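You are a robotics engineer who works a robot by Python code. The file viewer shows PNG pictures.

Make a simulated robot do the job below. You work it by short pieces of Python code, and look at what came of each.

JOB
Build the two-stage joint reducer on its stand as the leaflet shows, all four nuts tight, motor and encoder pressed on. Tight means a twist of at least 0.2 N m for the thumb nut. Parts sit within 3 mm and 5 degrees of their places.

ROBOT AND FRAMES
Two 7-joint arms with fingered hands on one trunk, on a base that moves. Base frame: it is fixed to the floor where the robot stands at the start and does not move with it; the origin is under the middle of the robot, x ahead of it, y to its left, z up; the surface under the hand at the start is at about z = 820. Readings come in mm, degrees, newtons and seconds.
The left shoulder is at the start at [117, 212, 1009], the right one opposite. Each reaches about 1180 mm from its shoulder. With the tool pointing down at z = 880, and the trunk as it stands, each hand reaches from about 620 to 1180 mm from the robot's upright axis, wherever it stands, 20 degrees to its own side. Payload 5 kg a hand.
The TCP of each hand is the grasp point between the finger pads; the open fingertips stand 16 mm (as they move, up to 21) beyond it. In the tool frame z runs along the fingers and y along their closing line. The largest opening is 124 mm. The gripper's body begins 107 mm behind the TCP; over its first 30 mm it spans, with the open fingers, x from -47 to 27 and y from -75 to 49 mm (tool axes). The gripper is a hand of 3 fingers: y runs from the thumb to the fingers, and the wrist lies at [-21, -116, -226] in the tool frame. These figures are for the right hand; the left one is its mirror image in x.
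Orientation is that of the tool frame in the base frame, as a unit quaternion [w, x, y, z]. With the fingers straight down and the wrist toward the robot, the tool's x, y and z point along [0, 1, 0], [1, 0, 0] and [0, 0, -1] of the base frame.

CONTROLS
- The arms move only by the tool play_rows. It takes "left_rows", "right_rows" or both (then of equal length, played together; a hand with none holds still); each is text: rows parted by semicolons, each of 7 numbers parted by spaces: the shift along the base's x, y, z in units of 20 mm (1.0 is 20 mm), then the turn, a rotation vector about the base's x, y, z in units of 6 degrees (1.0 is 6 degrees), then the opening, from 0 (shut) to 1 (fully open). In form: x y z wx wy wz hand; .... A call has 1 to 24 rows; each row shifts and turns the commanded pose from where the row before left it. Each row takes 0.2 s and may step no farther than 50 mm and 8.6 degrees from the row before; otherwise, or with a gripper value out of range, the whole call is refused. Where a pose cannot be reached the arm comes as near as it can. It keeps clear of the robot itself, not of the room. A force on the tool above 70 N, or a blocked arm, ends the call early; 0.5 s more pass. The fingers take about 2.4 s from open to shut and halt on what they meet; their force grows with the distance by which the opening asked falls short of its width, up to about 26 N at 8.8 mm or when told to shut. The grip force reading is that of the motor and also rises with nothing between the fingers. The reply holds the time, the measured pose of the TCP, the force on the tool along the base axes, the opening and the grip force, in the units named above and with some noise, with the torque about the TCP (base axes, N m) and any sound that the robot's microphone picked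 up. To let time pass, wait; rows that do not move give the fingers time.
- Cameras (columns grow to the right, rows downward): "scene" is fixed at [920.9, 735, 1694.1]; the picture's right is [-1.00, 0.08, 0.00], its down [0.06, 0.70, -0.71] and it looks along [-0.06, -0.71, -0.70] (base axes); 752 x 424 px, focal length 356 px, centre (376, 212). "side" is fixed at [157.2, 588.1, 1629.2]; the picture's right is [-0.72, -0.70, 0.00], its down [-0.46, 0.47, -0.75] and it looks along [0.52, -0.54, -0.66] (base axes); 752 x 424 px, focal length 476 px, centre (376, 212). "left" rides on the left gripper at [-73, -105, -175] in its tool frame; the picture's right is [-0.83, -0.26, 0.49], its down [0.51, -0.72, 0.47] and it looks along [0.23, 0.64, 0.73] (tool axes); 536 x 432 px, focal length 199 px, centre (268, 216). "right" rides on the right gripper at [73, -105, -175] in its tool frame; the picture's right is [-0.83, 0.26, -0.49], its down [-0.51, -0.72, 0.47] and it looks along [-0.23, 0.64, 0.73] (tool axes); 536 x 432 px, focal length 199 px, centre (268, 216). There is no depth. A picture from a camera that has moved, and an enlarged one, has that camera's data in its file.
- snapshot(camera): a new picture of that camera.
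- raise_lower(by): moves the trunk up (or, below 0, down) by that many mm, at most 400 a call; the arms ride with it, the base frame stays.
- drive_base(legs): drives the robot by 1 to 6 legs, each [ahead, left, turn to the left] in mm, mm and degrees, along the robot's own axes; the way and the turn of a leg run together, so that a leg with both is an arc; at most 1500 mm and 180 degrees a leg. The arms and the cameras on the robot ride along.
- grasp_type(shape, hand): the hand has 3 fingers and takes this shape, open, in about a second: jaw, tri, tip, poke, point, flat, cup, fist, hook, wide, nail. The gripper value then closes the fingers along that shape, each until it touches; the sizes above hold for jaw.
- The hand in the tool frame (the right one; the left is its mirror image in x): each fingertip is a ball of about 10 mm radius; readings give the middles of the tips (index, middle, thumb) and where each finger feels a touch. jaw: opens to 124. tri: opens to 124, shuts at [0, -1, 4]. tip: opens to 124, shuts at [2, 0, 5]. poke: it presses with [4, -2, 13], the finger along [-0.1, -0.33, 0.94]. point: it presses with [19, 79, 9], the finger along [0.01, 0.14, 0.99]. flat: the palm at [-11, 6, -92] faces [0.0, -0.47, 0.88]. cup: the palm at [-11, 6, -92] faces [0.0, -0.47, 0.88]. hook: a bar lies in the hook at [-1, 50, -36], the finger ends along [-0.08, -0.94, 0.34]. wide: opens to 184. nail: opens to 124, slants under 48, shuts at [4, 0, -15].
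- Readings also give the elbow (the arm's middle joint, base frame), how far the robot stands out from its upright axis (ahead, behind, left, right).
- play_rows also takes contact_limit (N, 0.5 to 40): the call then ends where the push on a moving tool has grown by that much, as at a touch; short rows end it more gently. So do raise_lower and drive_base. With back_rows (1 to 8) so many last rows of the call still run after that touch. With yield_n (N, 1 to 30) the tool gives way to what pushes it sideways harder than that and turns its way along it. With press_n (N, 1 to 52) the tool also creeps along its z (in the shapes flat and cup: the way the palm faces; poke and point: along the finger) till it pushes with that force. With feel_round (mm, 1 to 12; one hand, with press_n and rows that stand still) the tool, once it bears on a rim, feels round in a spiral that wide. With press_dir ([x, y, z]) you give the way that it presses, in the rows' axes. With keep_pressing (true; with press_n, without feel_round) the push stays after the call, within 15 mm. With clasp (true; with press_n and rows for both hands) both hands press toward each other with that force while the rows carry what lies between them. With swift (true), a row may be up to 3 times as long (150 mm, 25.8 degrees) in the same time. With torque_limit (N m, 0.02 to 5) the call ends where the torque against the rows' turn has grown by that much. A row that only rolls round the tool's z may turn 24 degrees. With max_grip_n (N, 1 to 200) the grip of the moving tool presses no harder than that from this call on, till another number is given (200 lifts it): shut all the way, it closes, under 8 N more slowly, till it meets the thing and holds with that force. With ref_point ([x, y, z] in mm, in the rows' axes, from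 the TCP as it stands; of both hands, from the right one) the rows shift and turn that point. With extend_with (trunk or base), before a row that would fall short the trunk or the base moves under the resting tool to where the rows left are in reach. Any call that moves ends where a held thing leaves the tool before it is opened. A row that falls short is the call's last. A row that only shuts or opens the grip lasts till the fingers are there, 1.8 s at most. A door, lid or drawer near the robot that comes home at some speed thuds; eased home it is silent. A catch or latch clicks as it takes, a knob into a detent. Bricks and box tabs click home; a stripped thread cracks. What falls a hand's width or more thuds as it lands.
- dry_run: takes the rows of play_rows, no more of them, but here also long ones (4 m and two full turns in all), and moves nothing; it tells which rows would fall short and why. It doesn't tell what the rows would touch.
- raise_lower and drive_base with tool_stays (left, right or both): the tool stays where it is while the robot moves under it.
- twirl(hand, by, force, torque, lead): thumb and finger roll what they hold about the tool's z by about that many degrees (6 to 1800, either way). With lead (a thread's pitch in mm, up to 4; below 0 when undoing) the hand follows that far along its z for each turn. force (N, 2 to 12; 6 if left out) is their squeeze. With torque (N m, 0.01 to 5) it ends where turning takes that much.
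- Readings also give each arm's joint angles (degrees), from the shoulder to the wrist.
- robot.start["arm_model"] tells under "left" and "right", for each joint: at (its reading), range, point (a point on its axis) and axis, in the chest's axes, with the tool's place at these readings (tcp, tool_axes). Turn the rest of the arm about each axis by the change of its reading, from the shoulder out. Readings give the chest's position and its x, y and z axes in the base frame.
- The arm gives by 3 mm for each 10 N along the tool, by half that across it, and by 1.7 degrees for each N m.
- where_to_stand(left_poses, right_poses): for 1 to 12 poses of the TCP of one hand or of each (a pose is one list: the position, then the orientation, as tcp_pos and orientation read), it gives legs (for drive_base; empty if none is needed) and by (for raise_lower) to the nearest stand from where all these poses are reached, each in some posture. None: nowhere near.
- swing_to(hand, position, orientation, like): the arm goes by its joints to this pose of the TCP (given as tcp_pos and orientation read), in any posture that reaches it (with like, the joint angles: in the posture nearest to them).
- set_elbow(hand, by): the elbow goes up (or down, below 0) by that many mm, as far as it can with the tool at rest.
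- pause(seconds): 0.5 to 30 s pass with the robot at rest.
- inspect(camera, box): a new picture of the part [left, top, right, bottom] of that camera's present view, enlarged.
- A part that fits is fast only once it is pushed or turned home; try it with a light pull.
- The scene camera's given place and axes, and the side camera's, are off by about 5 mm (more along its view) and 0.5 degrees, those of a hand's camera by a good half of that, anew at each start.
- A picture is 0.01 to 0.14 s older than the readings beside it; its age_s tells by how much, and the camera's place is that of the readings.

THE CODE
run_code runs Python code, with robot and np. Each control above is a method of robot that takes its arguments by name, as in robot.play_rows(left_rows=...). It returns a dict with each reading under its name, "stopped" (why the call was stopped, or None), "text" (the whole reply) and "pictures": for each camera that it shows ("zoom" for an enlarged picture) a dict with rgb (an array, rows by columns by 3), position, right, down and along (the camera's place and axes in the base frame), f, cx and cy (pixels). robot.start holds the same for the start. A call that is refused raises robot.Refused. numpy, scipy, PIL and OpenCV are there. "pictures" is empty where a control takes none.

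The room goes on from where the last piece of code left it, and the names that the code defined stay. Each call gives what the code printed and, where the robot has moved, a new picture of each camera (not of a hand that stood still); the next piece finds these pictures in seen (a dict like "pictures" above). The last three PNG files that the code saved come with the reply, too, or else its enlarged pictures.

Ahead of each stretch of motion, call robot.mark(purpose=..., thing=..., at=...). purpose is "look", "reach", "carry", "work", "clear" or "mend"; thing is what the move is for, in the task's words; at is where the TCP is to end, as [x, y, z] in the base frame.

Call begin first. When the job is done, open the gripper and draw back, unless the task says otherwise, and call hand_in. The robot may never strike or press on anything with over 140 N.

Request:
begin()

```text
The code runs in /workdir/runs/start0.
time_s: 0.0
left_tcp_pos: [707.1, 152.2, 1112.2]
left_orientation: [0.0, 0.707, 0.707, 0.0]
left_ft_force: [0.6, 0.0, 0.6]
left_ft_torque: [0.0, 0.0, -0.02]
left_grip_width: 123.7
left_finger_force: 0.2
left_shape: jaw
left_fingertips: [[-8.4, 70.7, 3.8], [15.8, 71.0, 4.7], [0.4, -72.0, 2.3]]
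left_joint angles: [132.3, 39.8, -47.6, 111.5, 70.4, -115.2, 57.5]
left_elbow: [497.4, 497.4, 1049.9]
right_tcp_pos: [542.6, -338.6, 1159.6]
right_orientation: [0.001, 0.707, 0.707, 0.001]
right_ft_force: [-0.7, 0.0, 0.2]
right_ft_torque: [-0.02, 0.01, 0.01]
right_grip_width: 123.8
right_finger_force: 0.1
right_shape: jaw
right_fingertips: [[8.5, 70.4, 4.7], [-15.9, 72.6, 5.4], [-0.1, -71.0, 2.5]]
right_joint angles: [49.7, 116.3, 30.8, 122.1, 110.3, -78.7, 43.0]
right_elbow: [108.1, -634.2, 1240.1]
trunk travel left (down, up): [-200.0, 363.0]
robot x, y, heading: [-0.1, 1.8, -0.1]
stands out: [803.0, 304.0, 591.0, 728.0]
chest position: [101.8, -0.7, 1023.0]
chest axes: [[0.766, 0.0, -0.6429], [0.0, 1.0, 0.0], [0.6429, 0.0, 0.766]]
at 0 s; pictures: scene, right, left, side
```

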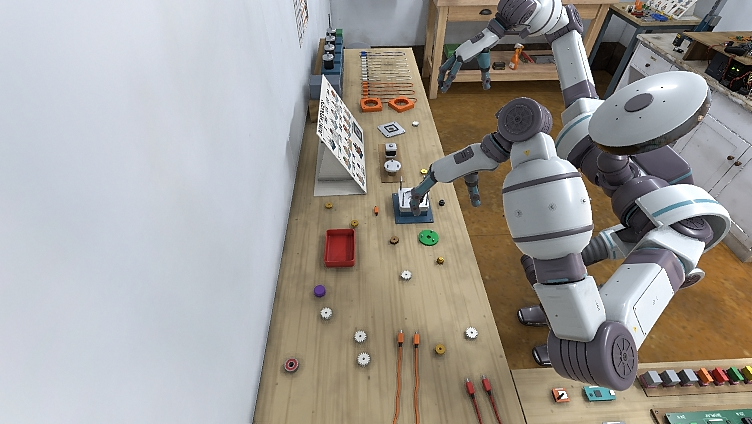

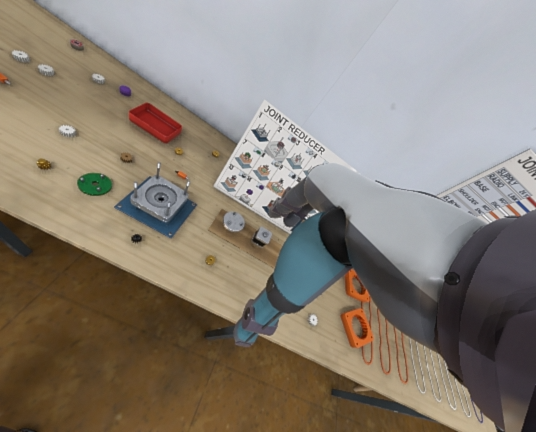

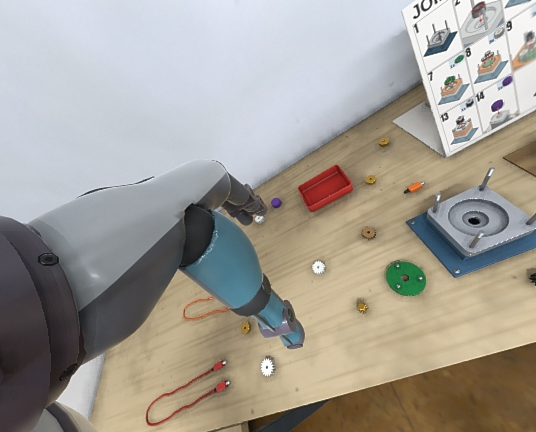

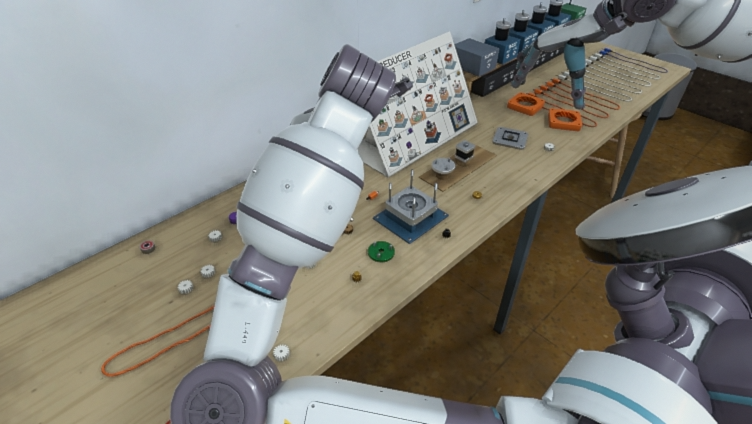

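```python
import json
print(robot.start.keys())
print(robot.start['arm_model'])
r=robot.inspect(camera='side',box=[360,25,490,180])
print(r['text'])
print({k:(v.shape if k=='rgb' else v) for k,v in r['pictures']['zoom'].items()})
r=robot.inspect(camera='right',box=[205,90,365,240])
r=robot.inspect(camera='left',box=[396,0,536,160])
```

```text
dict_keys(['stopped', 'text', 'time_s', 'left_tcp_pos', 'left_orientation', 'left_ft_force', 'left_ft_torque', 'left_grip_width', 'left_finger_force', 'left_shape', 'left_fingertips', 'left_joint angles', 'left_elbow', 'right_tcp_pos', 'right_orientation', 'right_ft_force', 'right_ft_torque', 'right_grip_width', 'right_finger_force', 'right_shape', 'right_fingertips', 'right_joint angles', 'right_elbow', 'trunk travel left (down, up)', 'robot x, y, heading', 'stands out', 'chest position', 'chest axes', 'pictures', 'arm_model'])
{'left': {'at': [132.27, 39.76, -47.65, 111.53, 70.42, -115.17, 57.48], 'range': [[-66.0, 170.0], [-23.0, 147.0], [-147.0, 147.0], [2.0, 144.0], [-164.0, 164.0], [-115.0, 115.0], [-172.0, 172.0]], 'point': [[20.0, 127.9, 0.0], [20.0, 211.7, 0.0], [101.6, 303.5, 74.2], [288.4, 497.3, 276.7], [263.0, 403.3, 385.2], [171.4, 174.2, 556.3], [225.0, 174.2, 543.9]], 'axis': [[0.0, -1.0, 0.0], [-0.6726, 0.0, 0.74], [-0.5689, -0.6396, -0.517], [0.8159, -0.5179, -0.2571], [0.3049, 0.7632, -0.5698], [-0.1895, -0.5377, -0.8216], [-0.9744, -0.0001, 0.2248]], 'slides': [False, False, False, False, False, False, False], 'tcp': [405.1, 152.8, 458.0], 'tool_axes': [[-0.0002, 1.0, 0.0], [0.7659, 0.0001, 0.6429], [0.6429, 0.0001, -0.7659]]}, 'right': {'at': [49.74, 116.27, 30.81, 122.1, 110.33, -78.67, 43.02], 'range': [[-66.0, 170.0], [-23.0, 147.0], [-147.0, 147.0], [2.0, 144.0], [-164.0, 164.0], [-115.0, 115.0], [-172.0,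 172.0]], 'point': [[20.0, -128.0, 0.0], [20.0, -211.7, 0.0], [-28.5, -340.4, 41.0], [-134.2, -632.6, 171.0], [-90.7, -561.1, 290.4], [15.2, -360.3, 487.0], [68.8, -360.3, 474.6]], 'axis': [[0.0, -1.0, 0.0], [-0.6463, 0.0, -0.7631], [-0.3377, -0.8967, 0.286], [-0.9187, 0.3801, 0.1069], [0.3528, 0.6686, 0.6546], [0.1528, -0.7314, 0.6646], [0.9744, -0.0005, -0.2246]], 'slides': [False, False, False, False, False, False, False], 'tcp': [248.9, -339.1, 388.8], 'tool_axes': [[0.0006, 1.0, 0.0003], [0.7658, -0.0007, 0.6431], [0.6431, -0.0001, -0.7658]]}}
2.74 times; it has an f, cx and cy of its own
{'position': array([ 157.2,  588.1, 1629.2]), 'right': array([-0.7181, -0.6959,  0.    ]), 'down': array([-0.457 ,  0.4717, -0.7541]), 'along': array([ 0.5248, -0.5415, -0.6568]), 'f': 1302.7, 'cx': 242.0, 'cy': 511.5, 'age_s': 0.027, 'rgb': (424, 752, 3)}
at 0 s; pictures: 002_zoom.png, 003_zoom.png, 004_zoom.png
```

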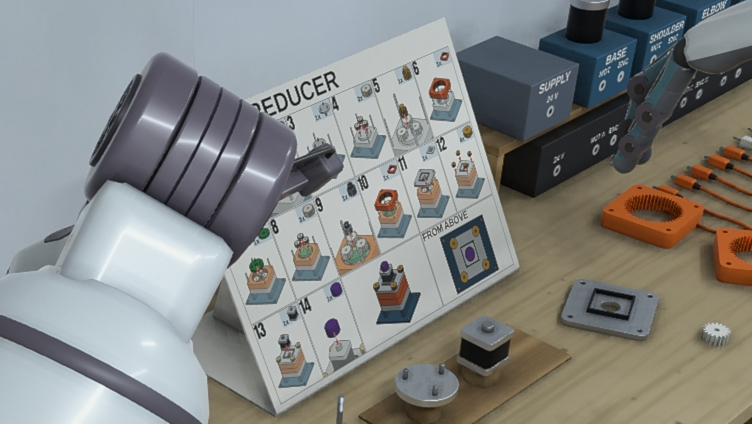

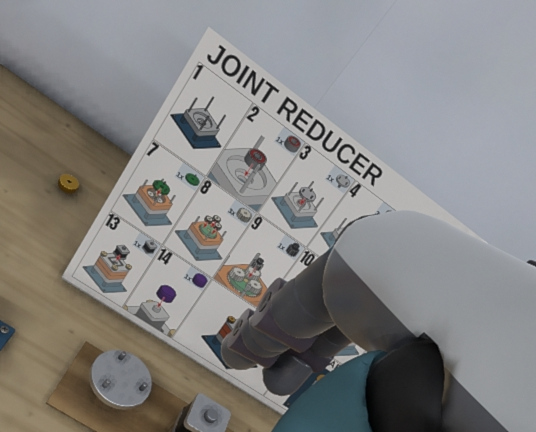

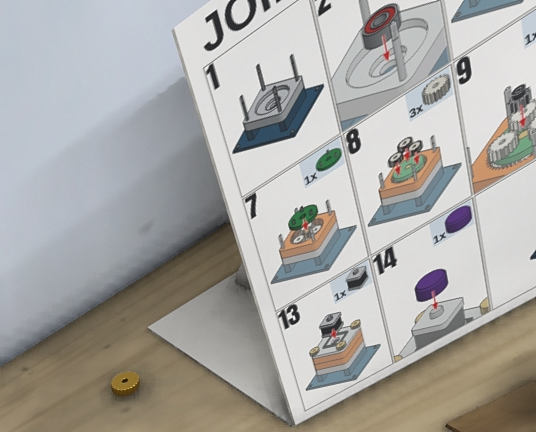

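```python
from PIL import Image
import cv2
def zoom(cam,box,name=None,scale=1):
    r=robot.inspect(camera=cam,box=[float(b) for b in box])
    p=r['pictures']['zoom']
    if name:
        im=Image.fromarray(p['rgb'])
        if scale!=1: im=im.resize((int(im.width*scale),int(im.height*scale)),Image.LANCZOS)
        im.save(name)
    return p
p=zoom('side',[395,38,485,100],'a.png',2)
p=zoom('side',[365,80,475,140],'b.png',2)
p=zoom('side',[370,110,480,172],'c.png',2)
```

```text
at 0 s; pictures: a.png, b.png, c.png
```

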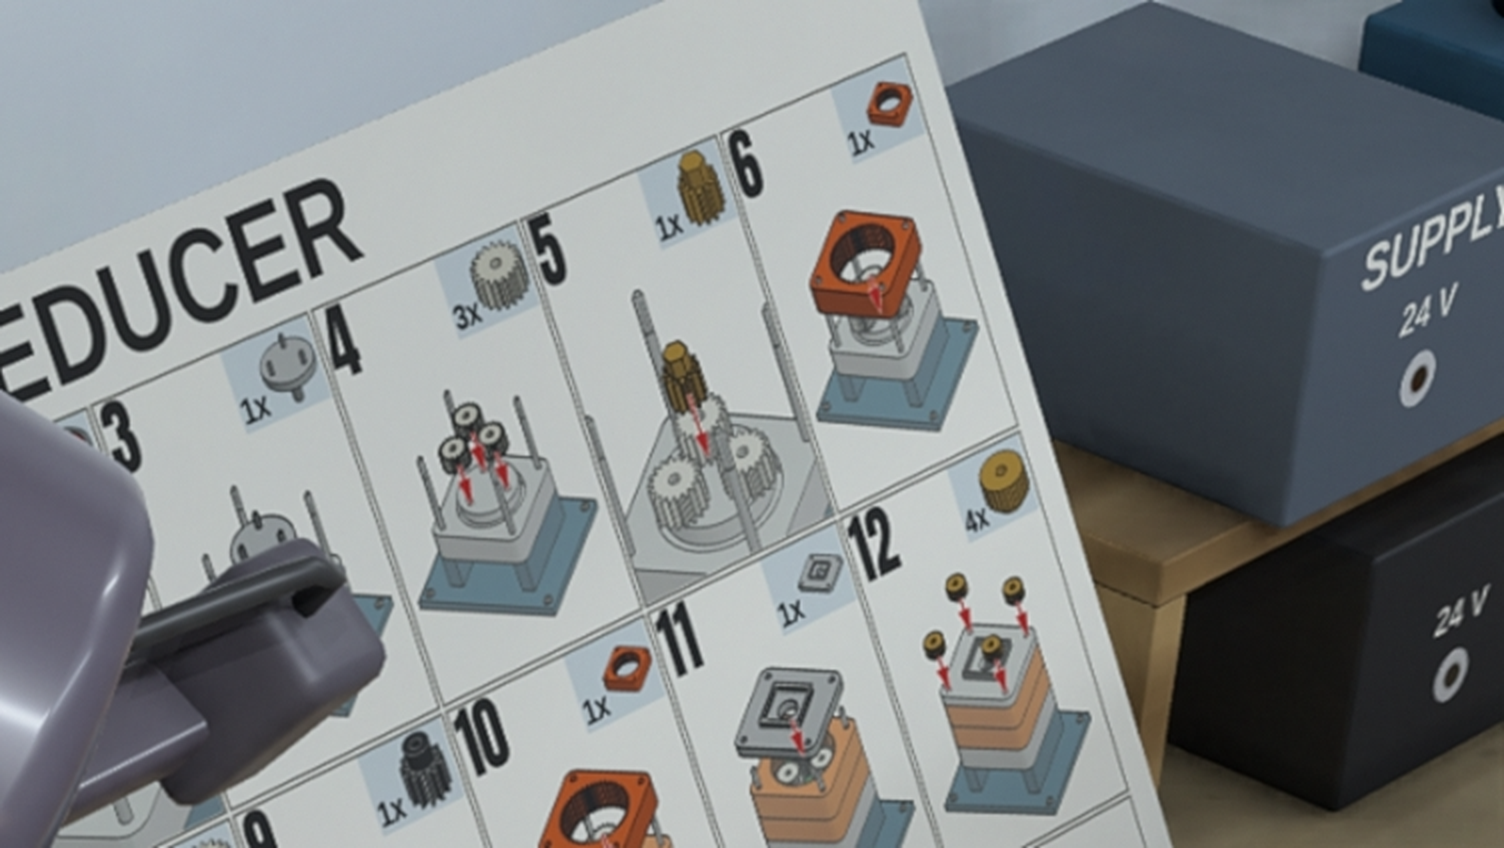

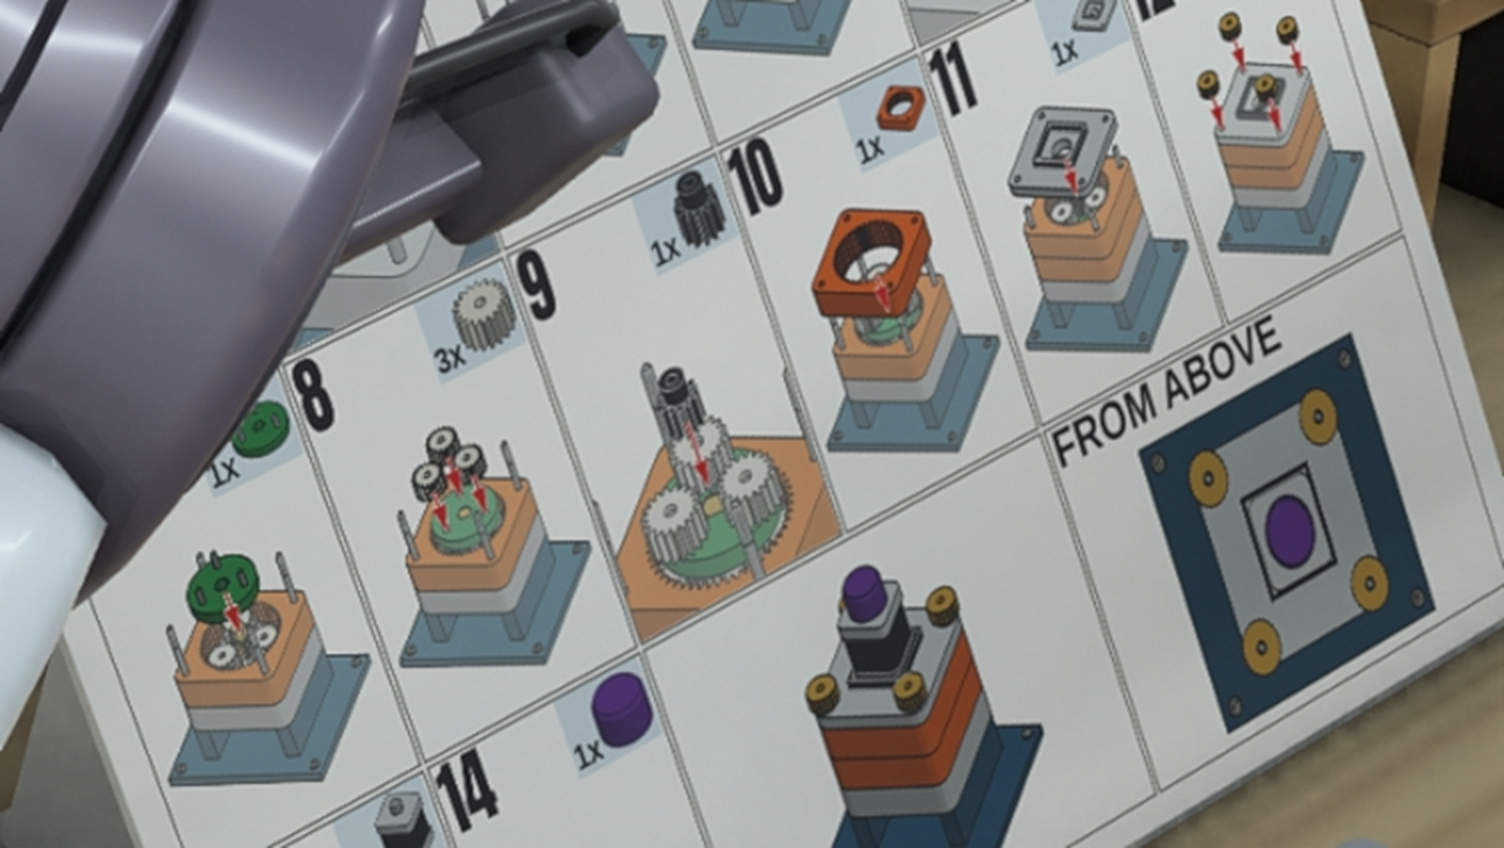

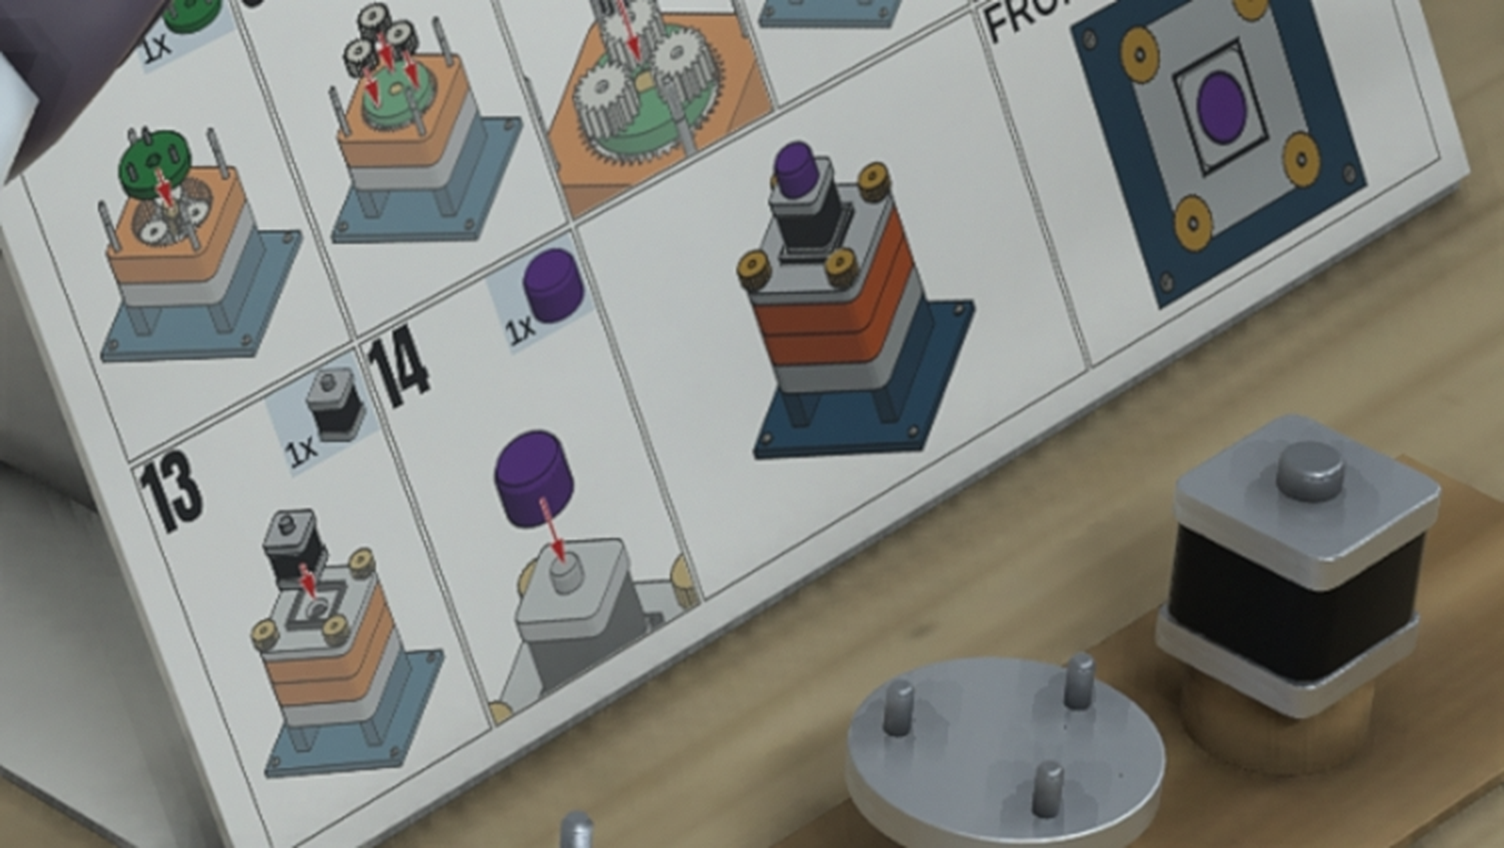

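```python
p=zoom('right',[240,105,330,180],'a.png',2)
p=zoom('left',[420,0,520,80],'b.png',2)
p=zoom('side',[365,165,465,250],'c.png',2)
```

```text
at 0 s; pictures: a.png, b.png, c.png
```

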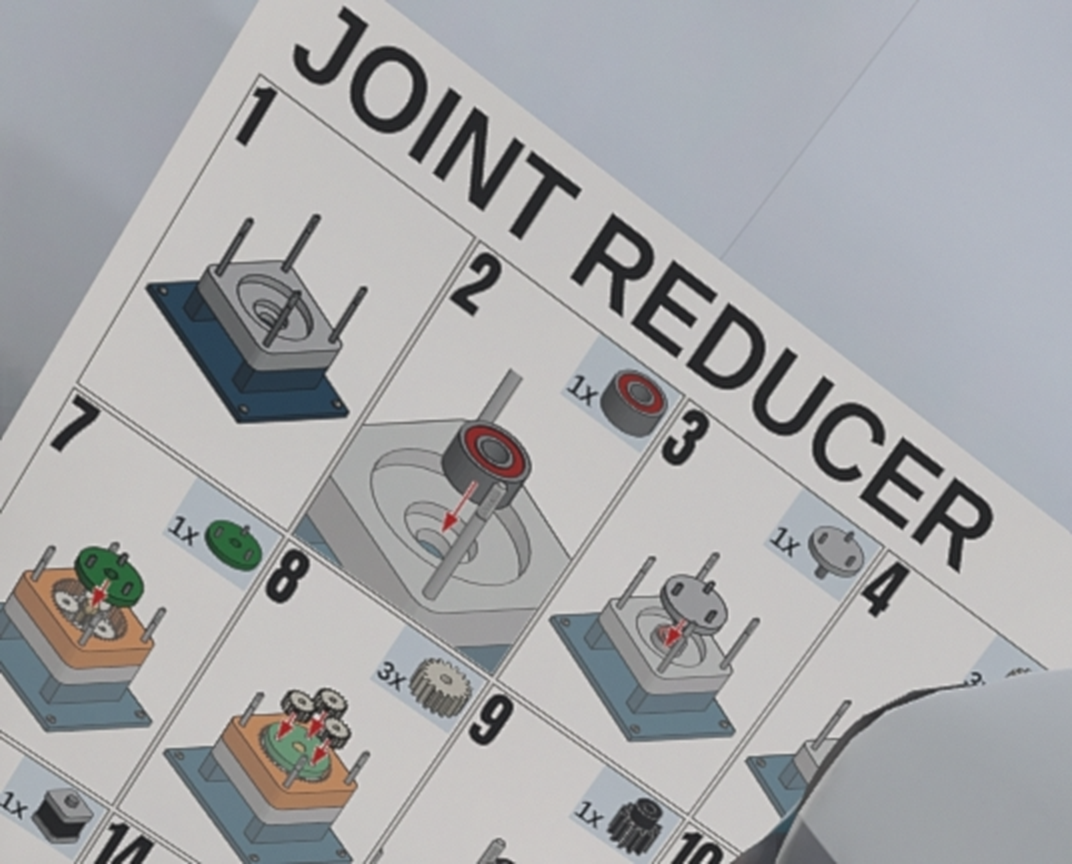

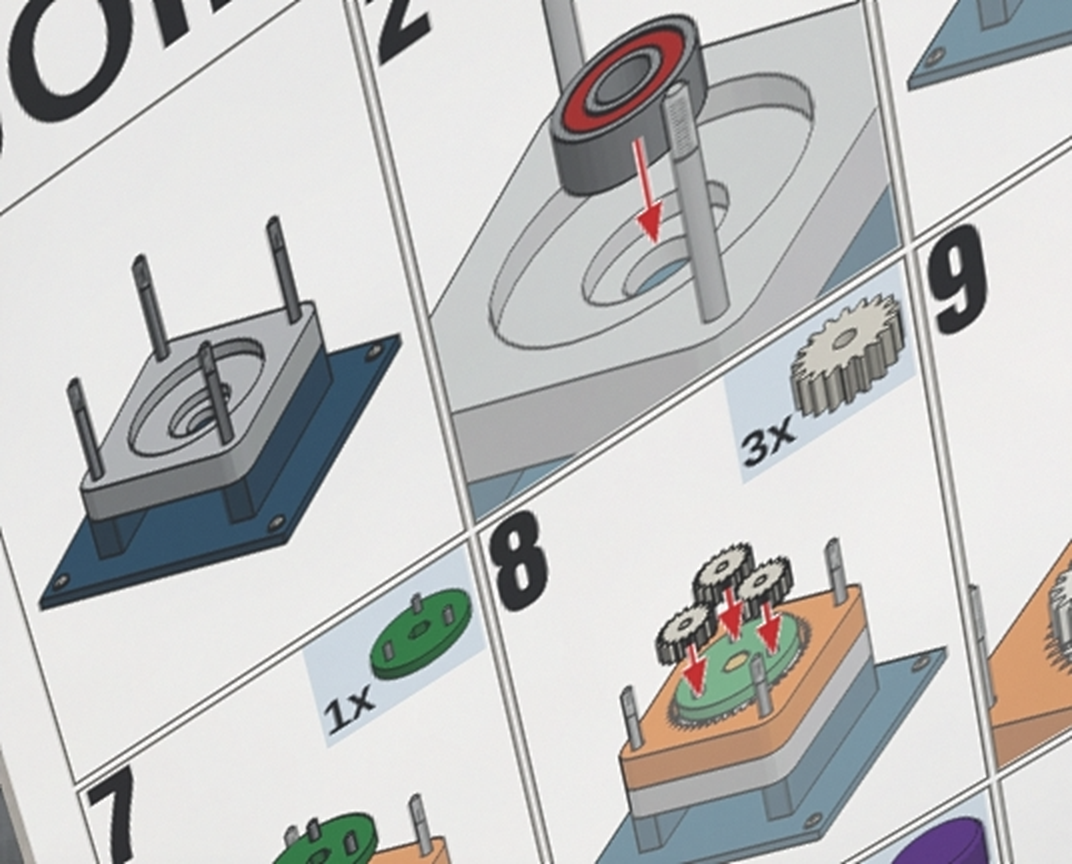

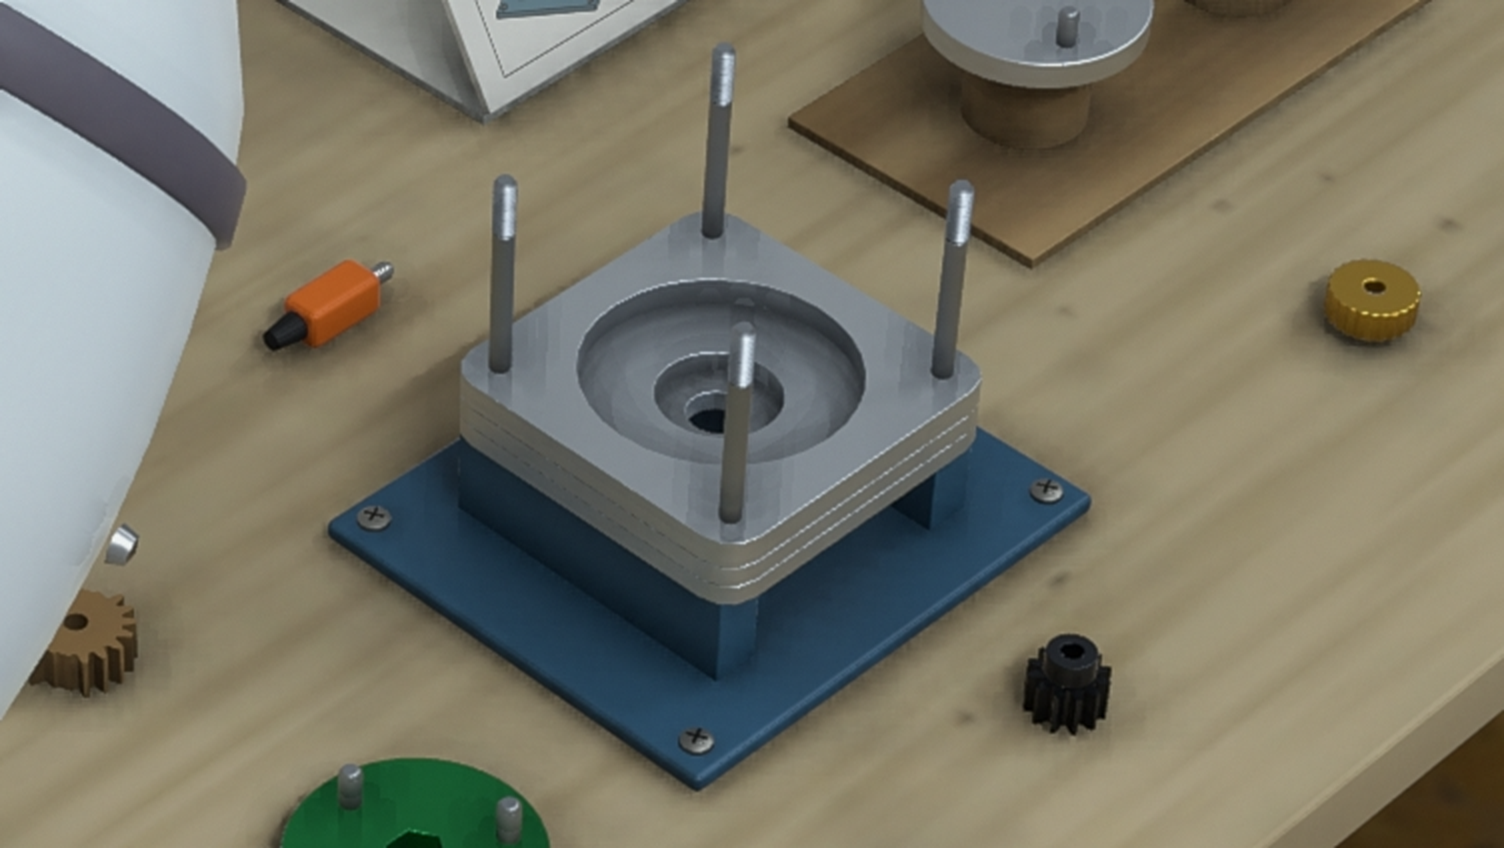

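```python
p=zoom('scene',[275,270,475,385],'a.png',2)
p=zoom('scene',[300,180,470,290],'b.png',2)
p=zoom('scene',[330,85,460,190],'c.png',2)
```

```text
at 0 s; pictures: a.png, b.png, c.png
```

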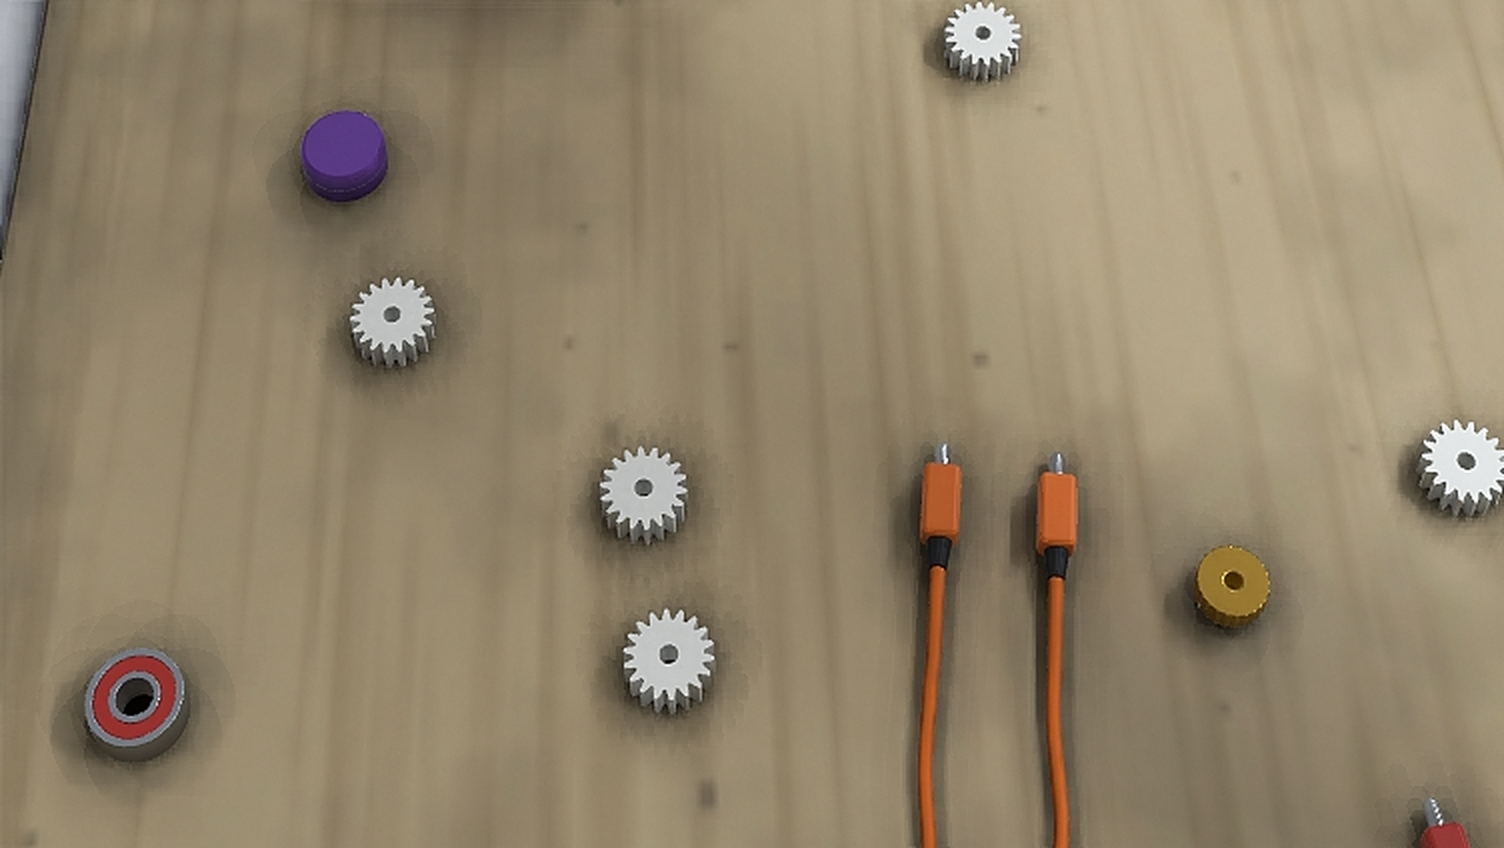

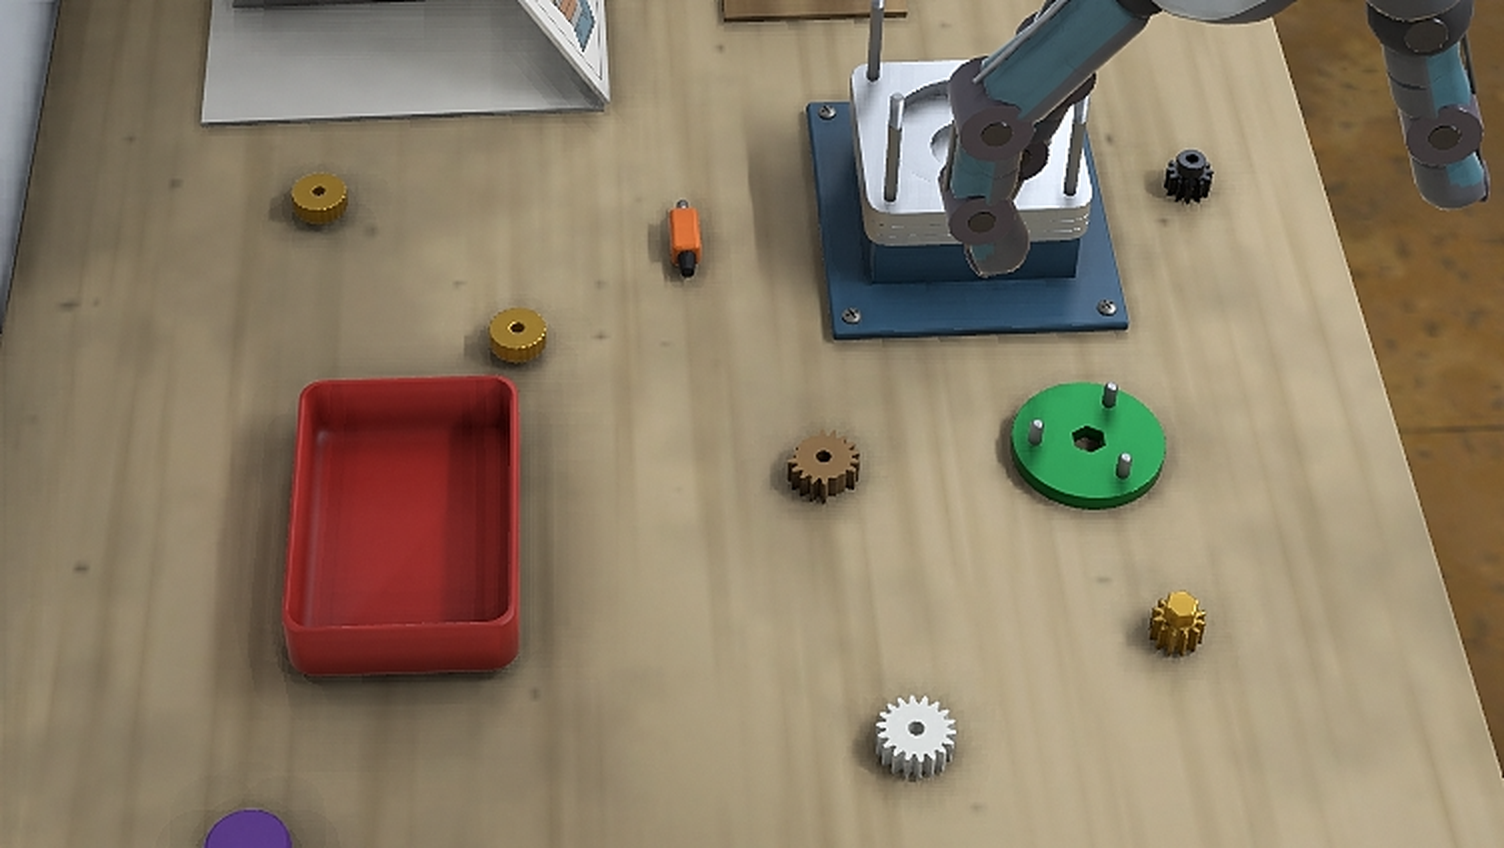

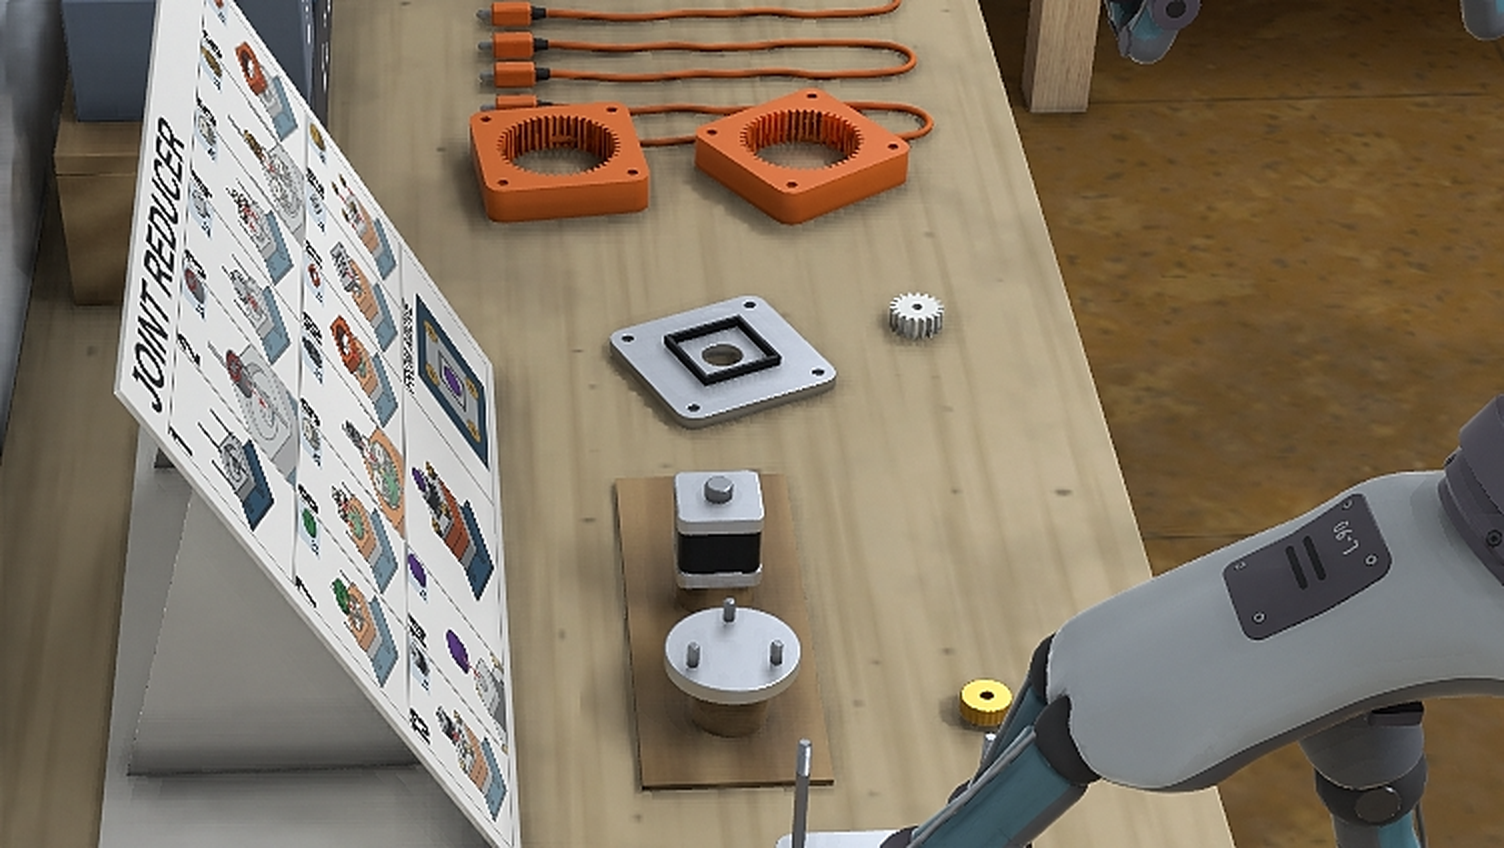

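```python
from scipy.spatial.transform import Rotation as Rot
from scipy.optimize import least_squares
np.set_printoptions(precision=2,suppress=True,linewidth=160)
S0=robot.start
for c,p in S0['pictures'].items(): print(c,{k:(v.shape if k=='rgb' else v) for k,v in p.items()})
def ray(p,u,v):
    d=p['right']*(u-p['cx'])/p['f']+p['down']*(v-p['cy'])/p['f']+p['along']
    return np.array(p['position'],float),d/np.linalg.norm(d)
def onz(p,u,v,z):
    o,d=ray(p,u,v); return o+d*(z-o[2])/d[2]
def proj(p,X):
    X=np.atleast_2d(X)-p['position']
    z=X@p['along']
    return np.stack([p['cx']+p['f']*(X@p['right'])/z,p['cy']+p['f']*(X@p['down'])/z],-1)
sc=S0['pictures']['scene']
rough=dict(bearing=(291,364),enc=(319.5,290),pA=(326,312),pB=(360,335),pC=(363.5,357),pD=(471,331.5),pE=(406,274),pF=(415,123),nut1=(439.5,348),nut2=(328.5,205),nut3=(354,222.5),nut4=(423.5,171),sun=(440.5,259),green=(428.5,237),pin=(441.5,201),brown=(394,239),lid=(391,129),ring1=(371,103),ring2=(401,102),motor=(391,146),carrier=(392.5,165))
for k,(u,v) in rough.items(): print(k,onz(sc,u,v,833))
Z={}
Z['L_stand']=zoom('left',[400,150,536,285],'a.png',2)
Z['R_stand']=zoom('right',[105,150,215,245],'b.png',2)
Z['S_stand']=zoom('scene',[370,168,460,232],'c.png',2)
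for k in Z: print(k,Z[k]['f'],Z[k]['cx'],Z[k]['cy'],Z[k]['position'])
```

```text
scene {'position': array([ 920.9,  735. , 1694.1]), 'right': array([-1.  ,  0.08,  0.  ]), 'down': array([ 0.06,  0.7 , -0.71]), 'along': array([-0.06, -0.71, -0.7 ]), 'f': 355.6, 'cx': 376.0, 'cy': 212.0, 'age_s': 0.029, 'rgb': (424, 752, 3)}
right {'position': array([ 437.4, -264.7, 1334.2]), 'right': array([ 0.26, -0.83,  0.49]), 'down': array([-0.72, -0.51, -0.47]), 'along': array([ 0.64, -0.23, -0.73]), 'f': 199.4, 'cx': 268.0, 'cy': 216.0, 'age_s': 0.035, 'rgb': (432, 536, 3)}
left {'position': array([ 602. ,   80. , 1286.6]), 'right': array([-0.26, -0.83, -0.49]), 'down': array([-0.72,  0.51, -0.47]), 'along': array([ 0.64,  0.23, -0.73]), 'f': 199.4, 'cx': 268.0, 'cy': 216.0, 'age_s': 0.03, 'rgb': (432, 536, 3)}
side {'position': array([ 157.2,  588.1, 1629.2]), 'right': array([-0.72, -0.7 ,  0.  ]), 'down': array([-0.46,  0.47, -0.75]), 'along': array([ 0.52, -0.54, -0.66]), 'f': 476.2, 'cx': 376.0, 'cy': 212.0, 'age_s': 0.027, 'rgb': (424, 752, 3)}
bearing [1096.21  371.31  833.  ]
enc [1034.46  169.11  833.  ]
pA [1014.97  239.36  833.  ]
pB [927.42 311.49 833.  ]
pC [921.7  368.53 833.  ]
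pD [642.96 325.12 833.  ]
pE [784.22 134.94 833.  ]
pF [ 625.43 -691.39  833.  ]
nut1 [732.54 361.37 833.  ]
nut2 [1013.87 -176.46  833.  ]
nut3 [927.96 -84.73 833.  ]
nut4 [ 648.55 -338.56  833.  ]
sun [672.25  88.98 833.  ]
green [692.14  -1.28 833.  ]
pin [ 614.87 -164.62  833.  ]
brown [803.44  -1.84 833.  ]
lid [ 740.89 -649.55  833.  ]
ring1 [ 813.37 -895.56  833.  ]
ring2 [ 663.55 -893.64  833.  ]
motor [ 755.64 -517.23  833.  ]
carrier [ 764.26 -386.23  833.  ]
L_stand 638.0 -321.6 211.2 [ 602.    80.  1286.6]
R_stand 906.7 759.1 300.1 [ 437.4 -264.7 1334.2]
S_stand 2355.9 117.6 291.5 [ 920.9  735.  1694.1]
at 0 s; pictures: a.png, b.png, c.png
```

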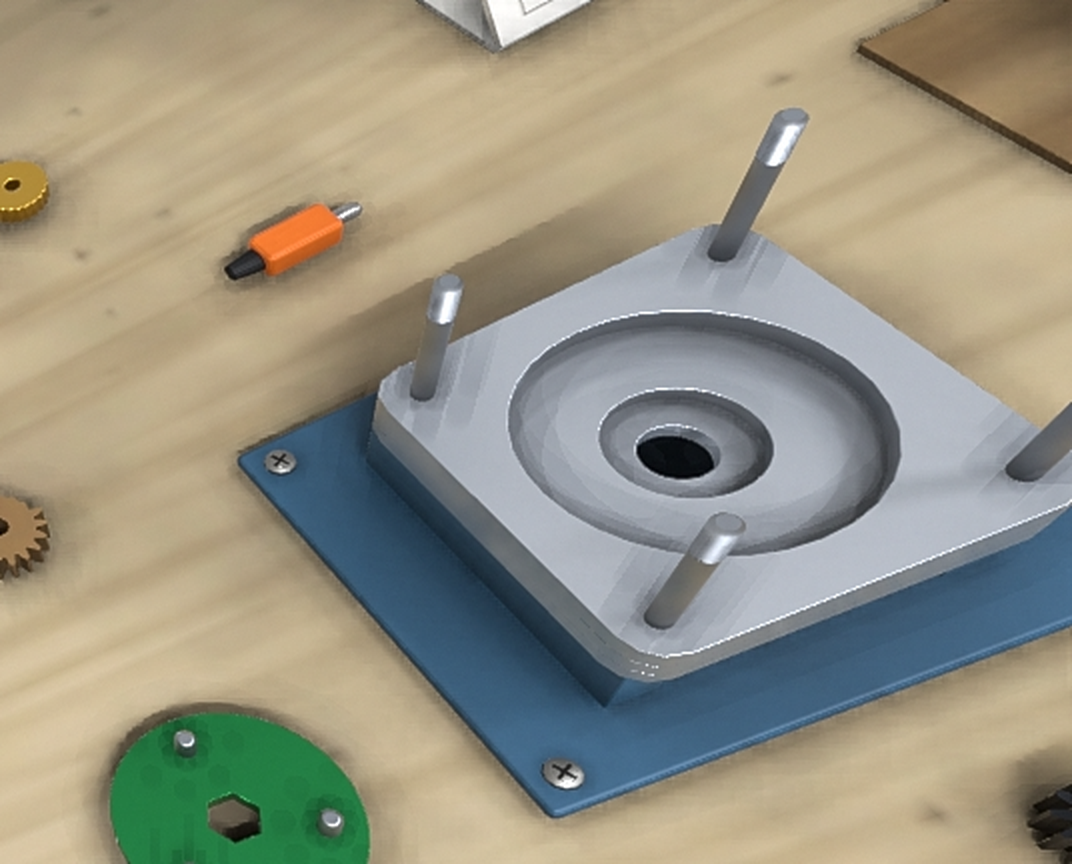

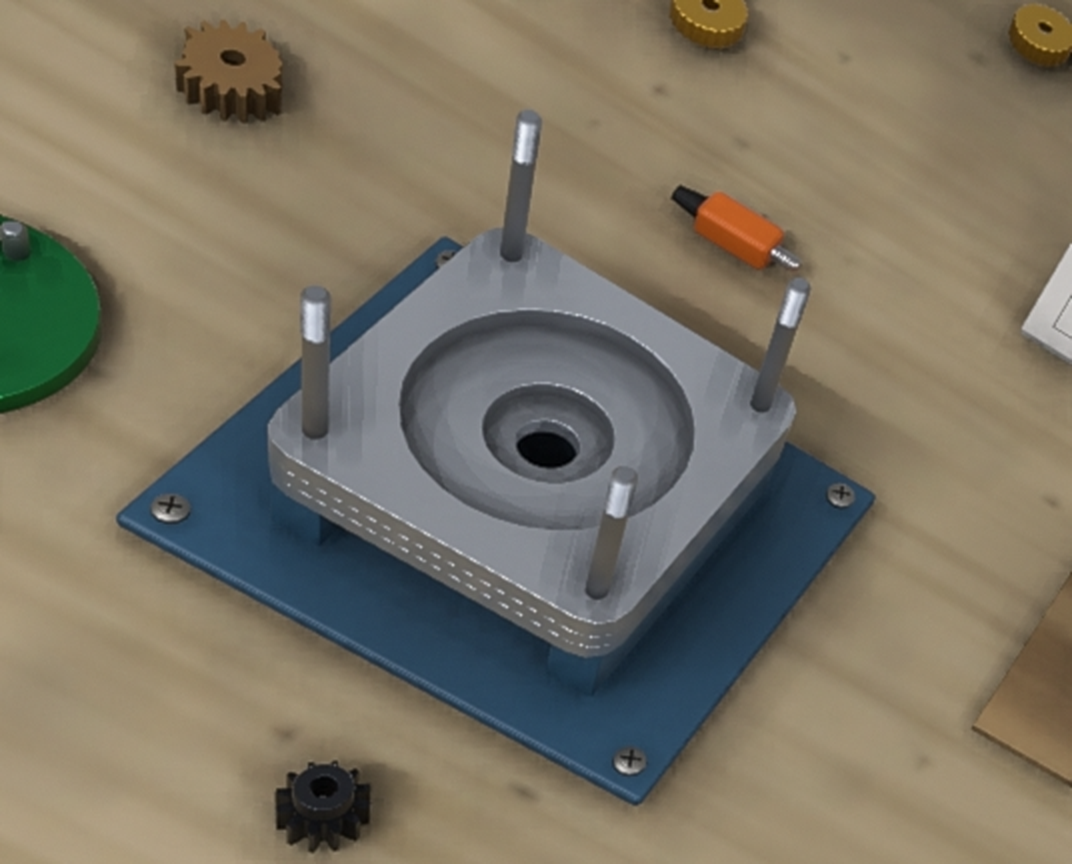

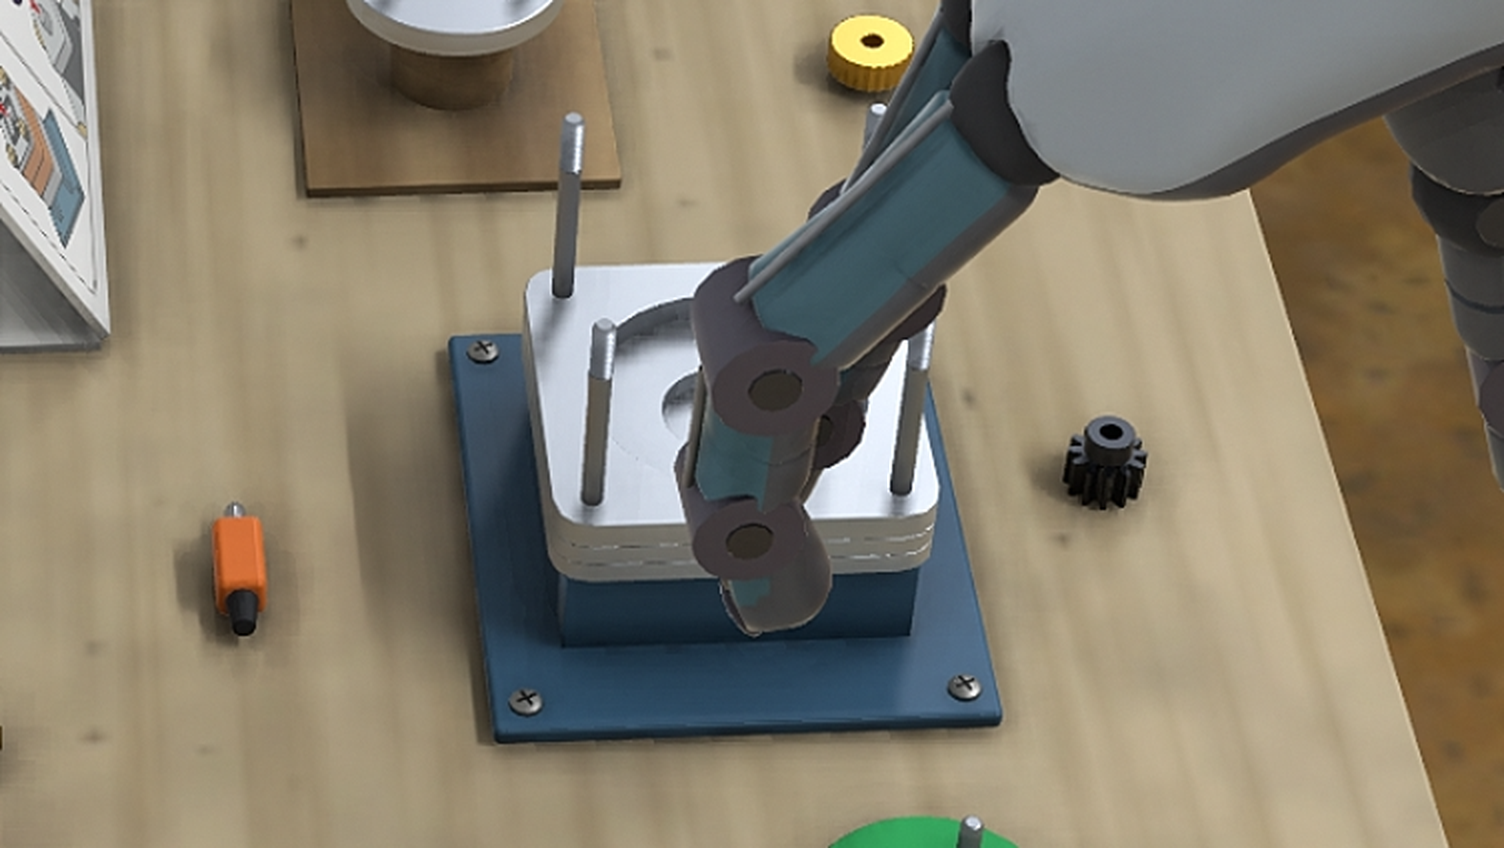

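```python
Z['D_stand']=zoom('side',[365,165,465,250])
Z['D_right']=zoom('side',[420,118,560,200],'a.png',2)
Z['D_rings']=zoom('side',[490,80,600,155],'b.png',2)
Z['D_left']=zoom('side',[130,200,400,370],'c.png',2)
```

```text
at 0 s; pictures: a.png, b.png, c.png
```

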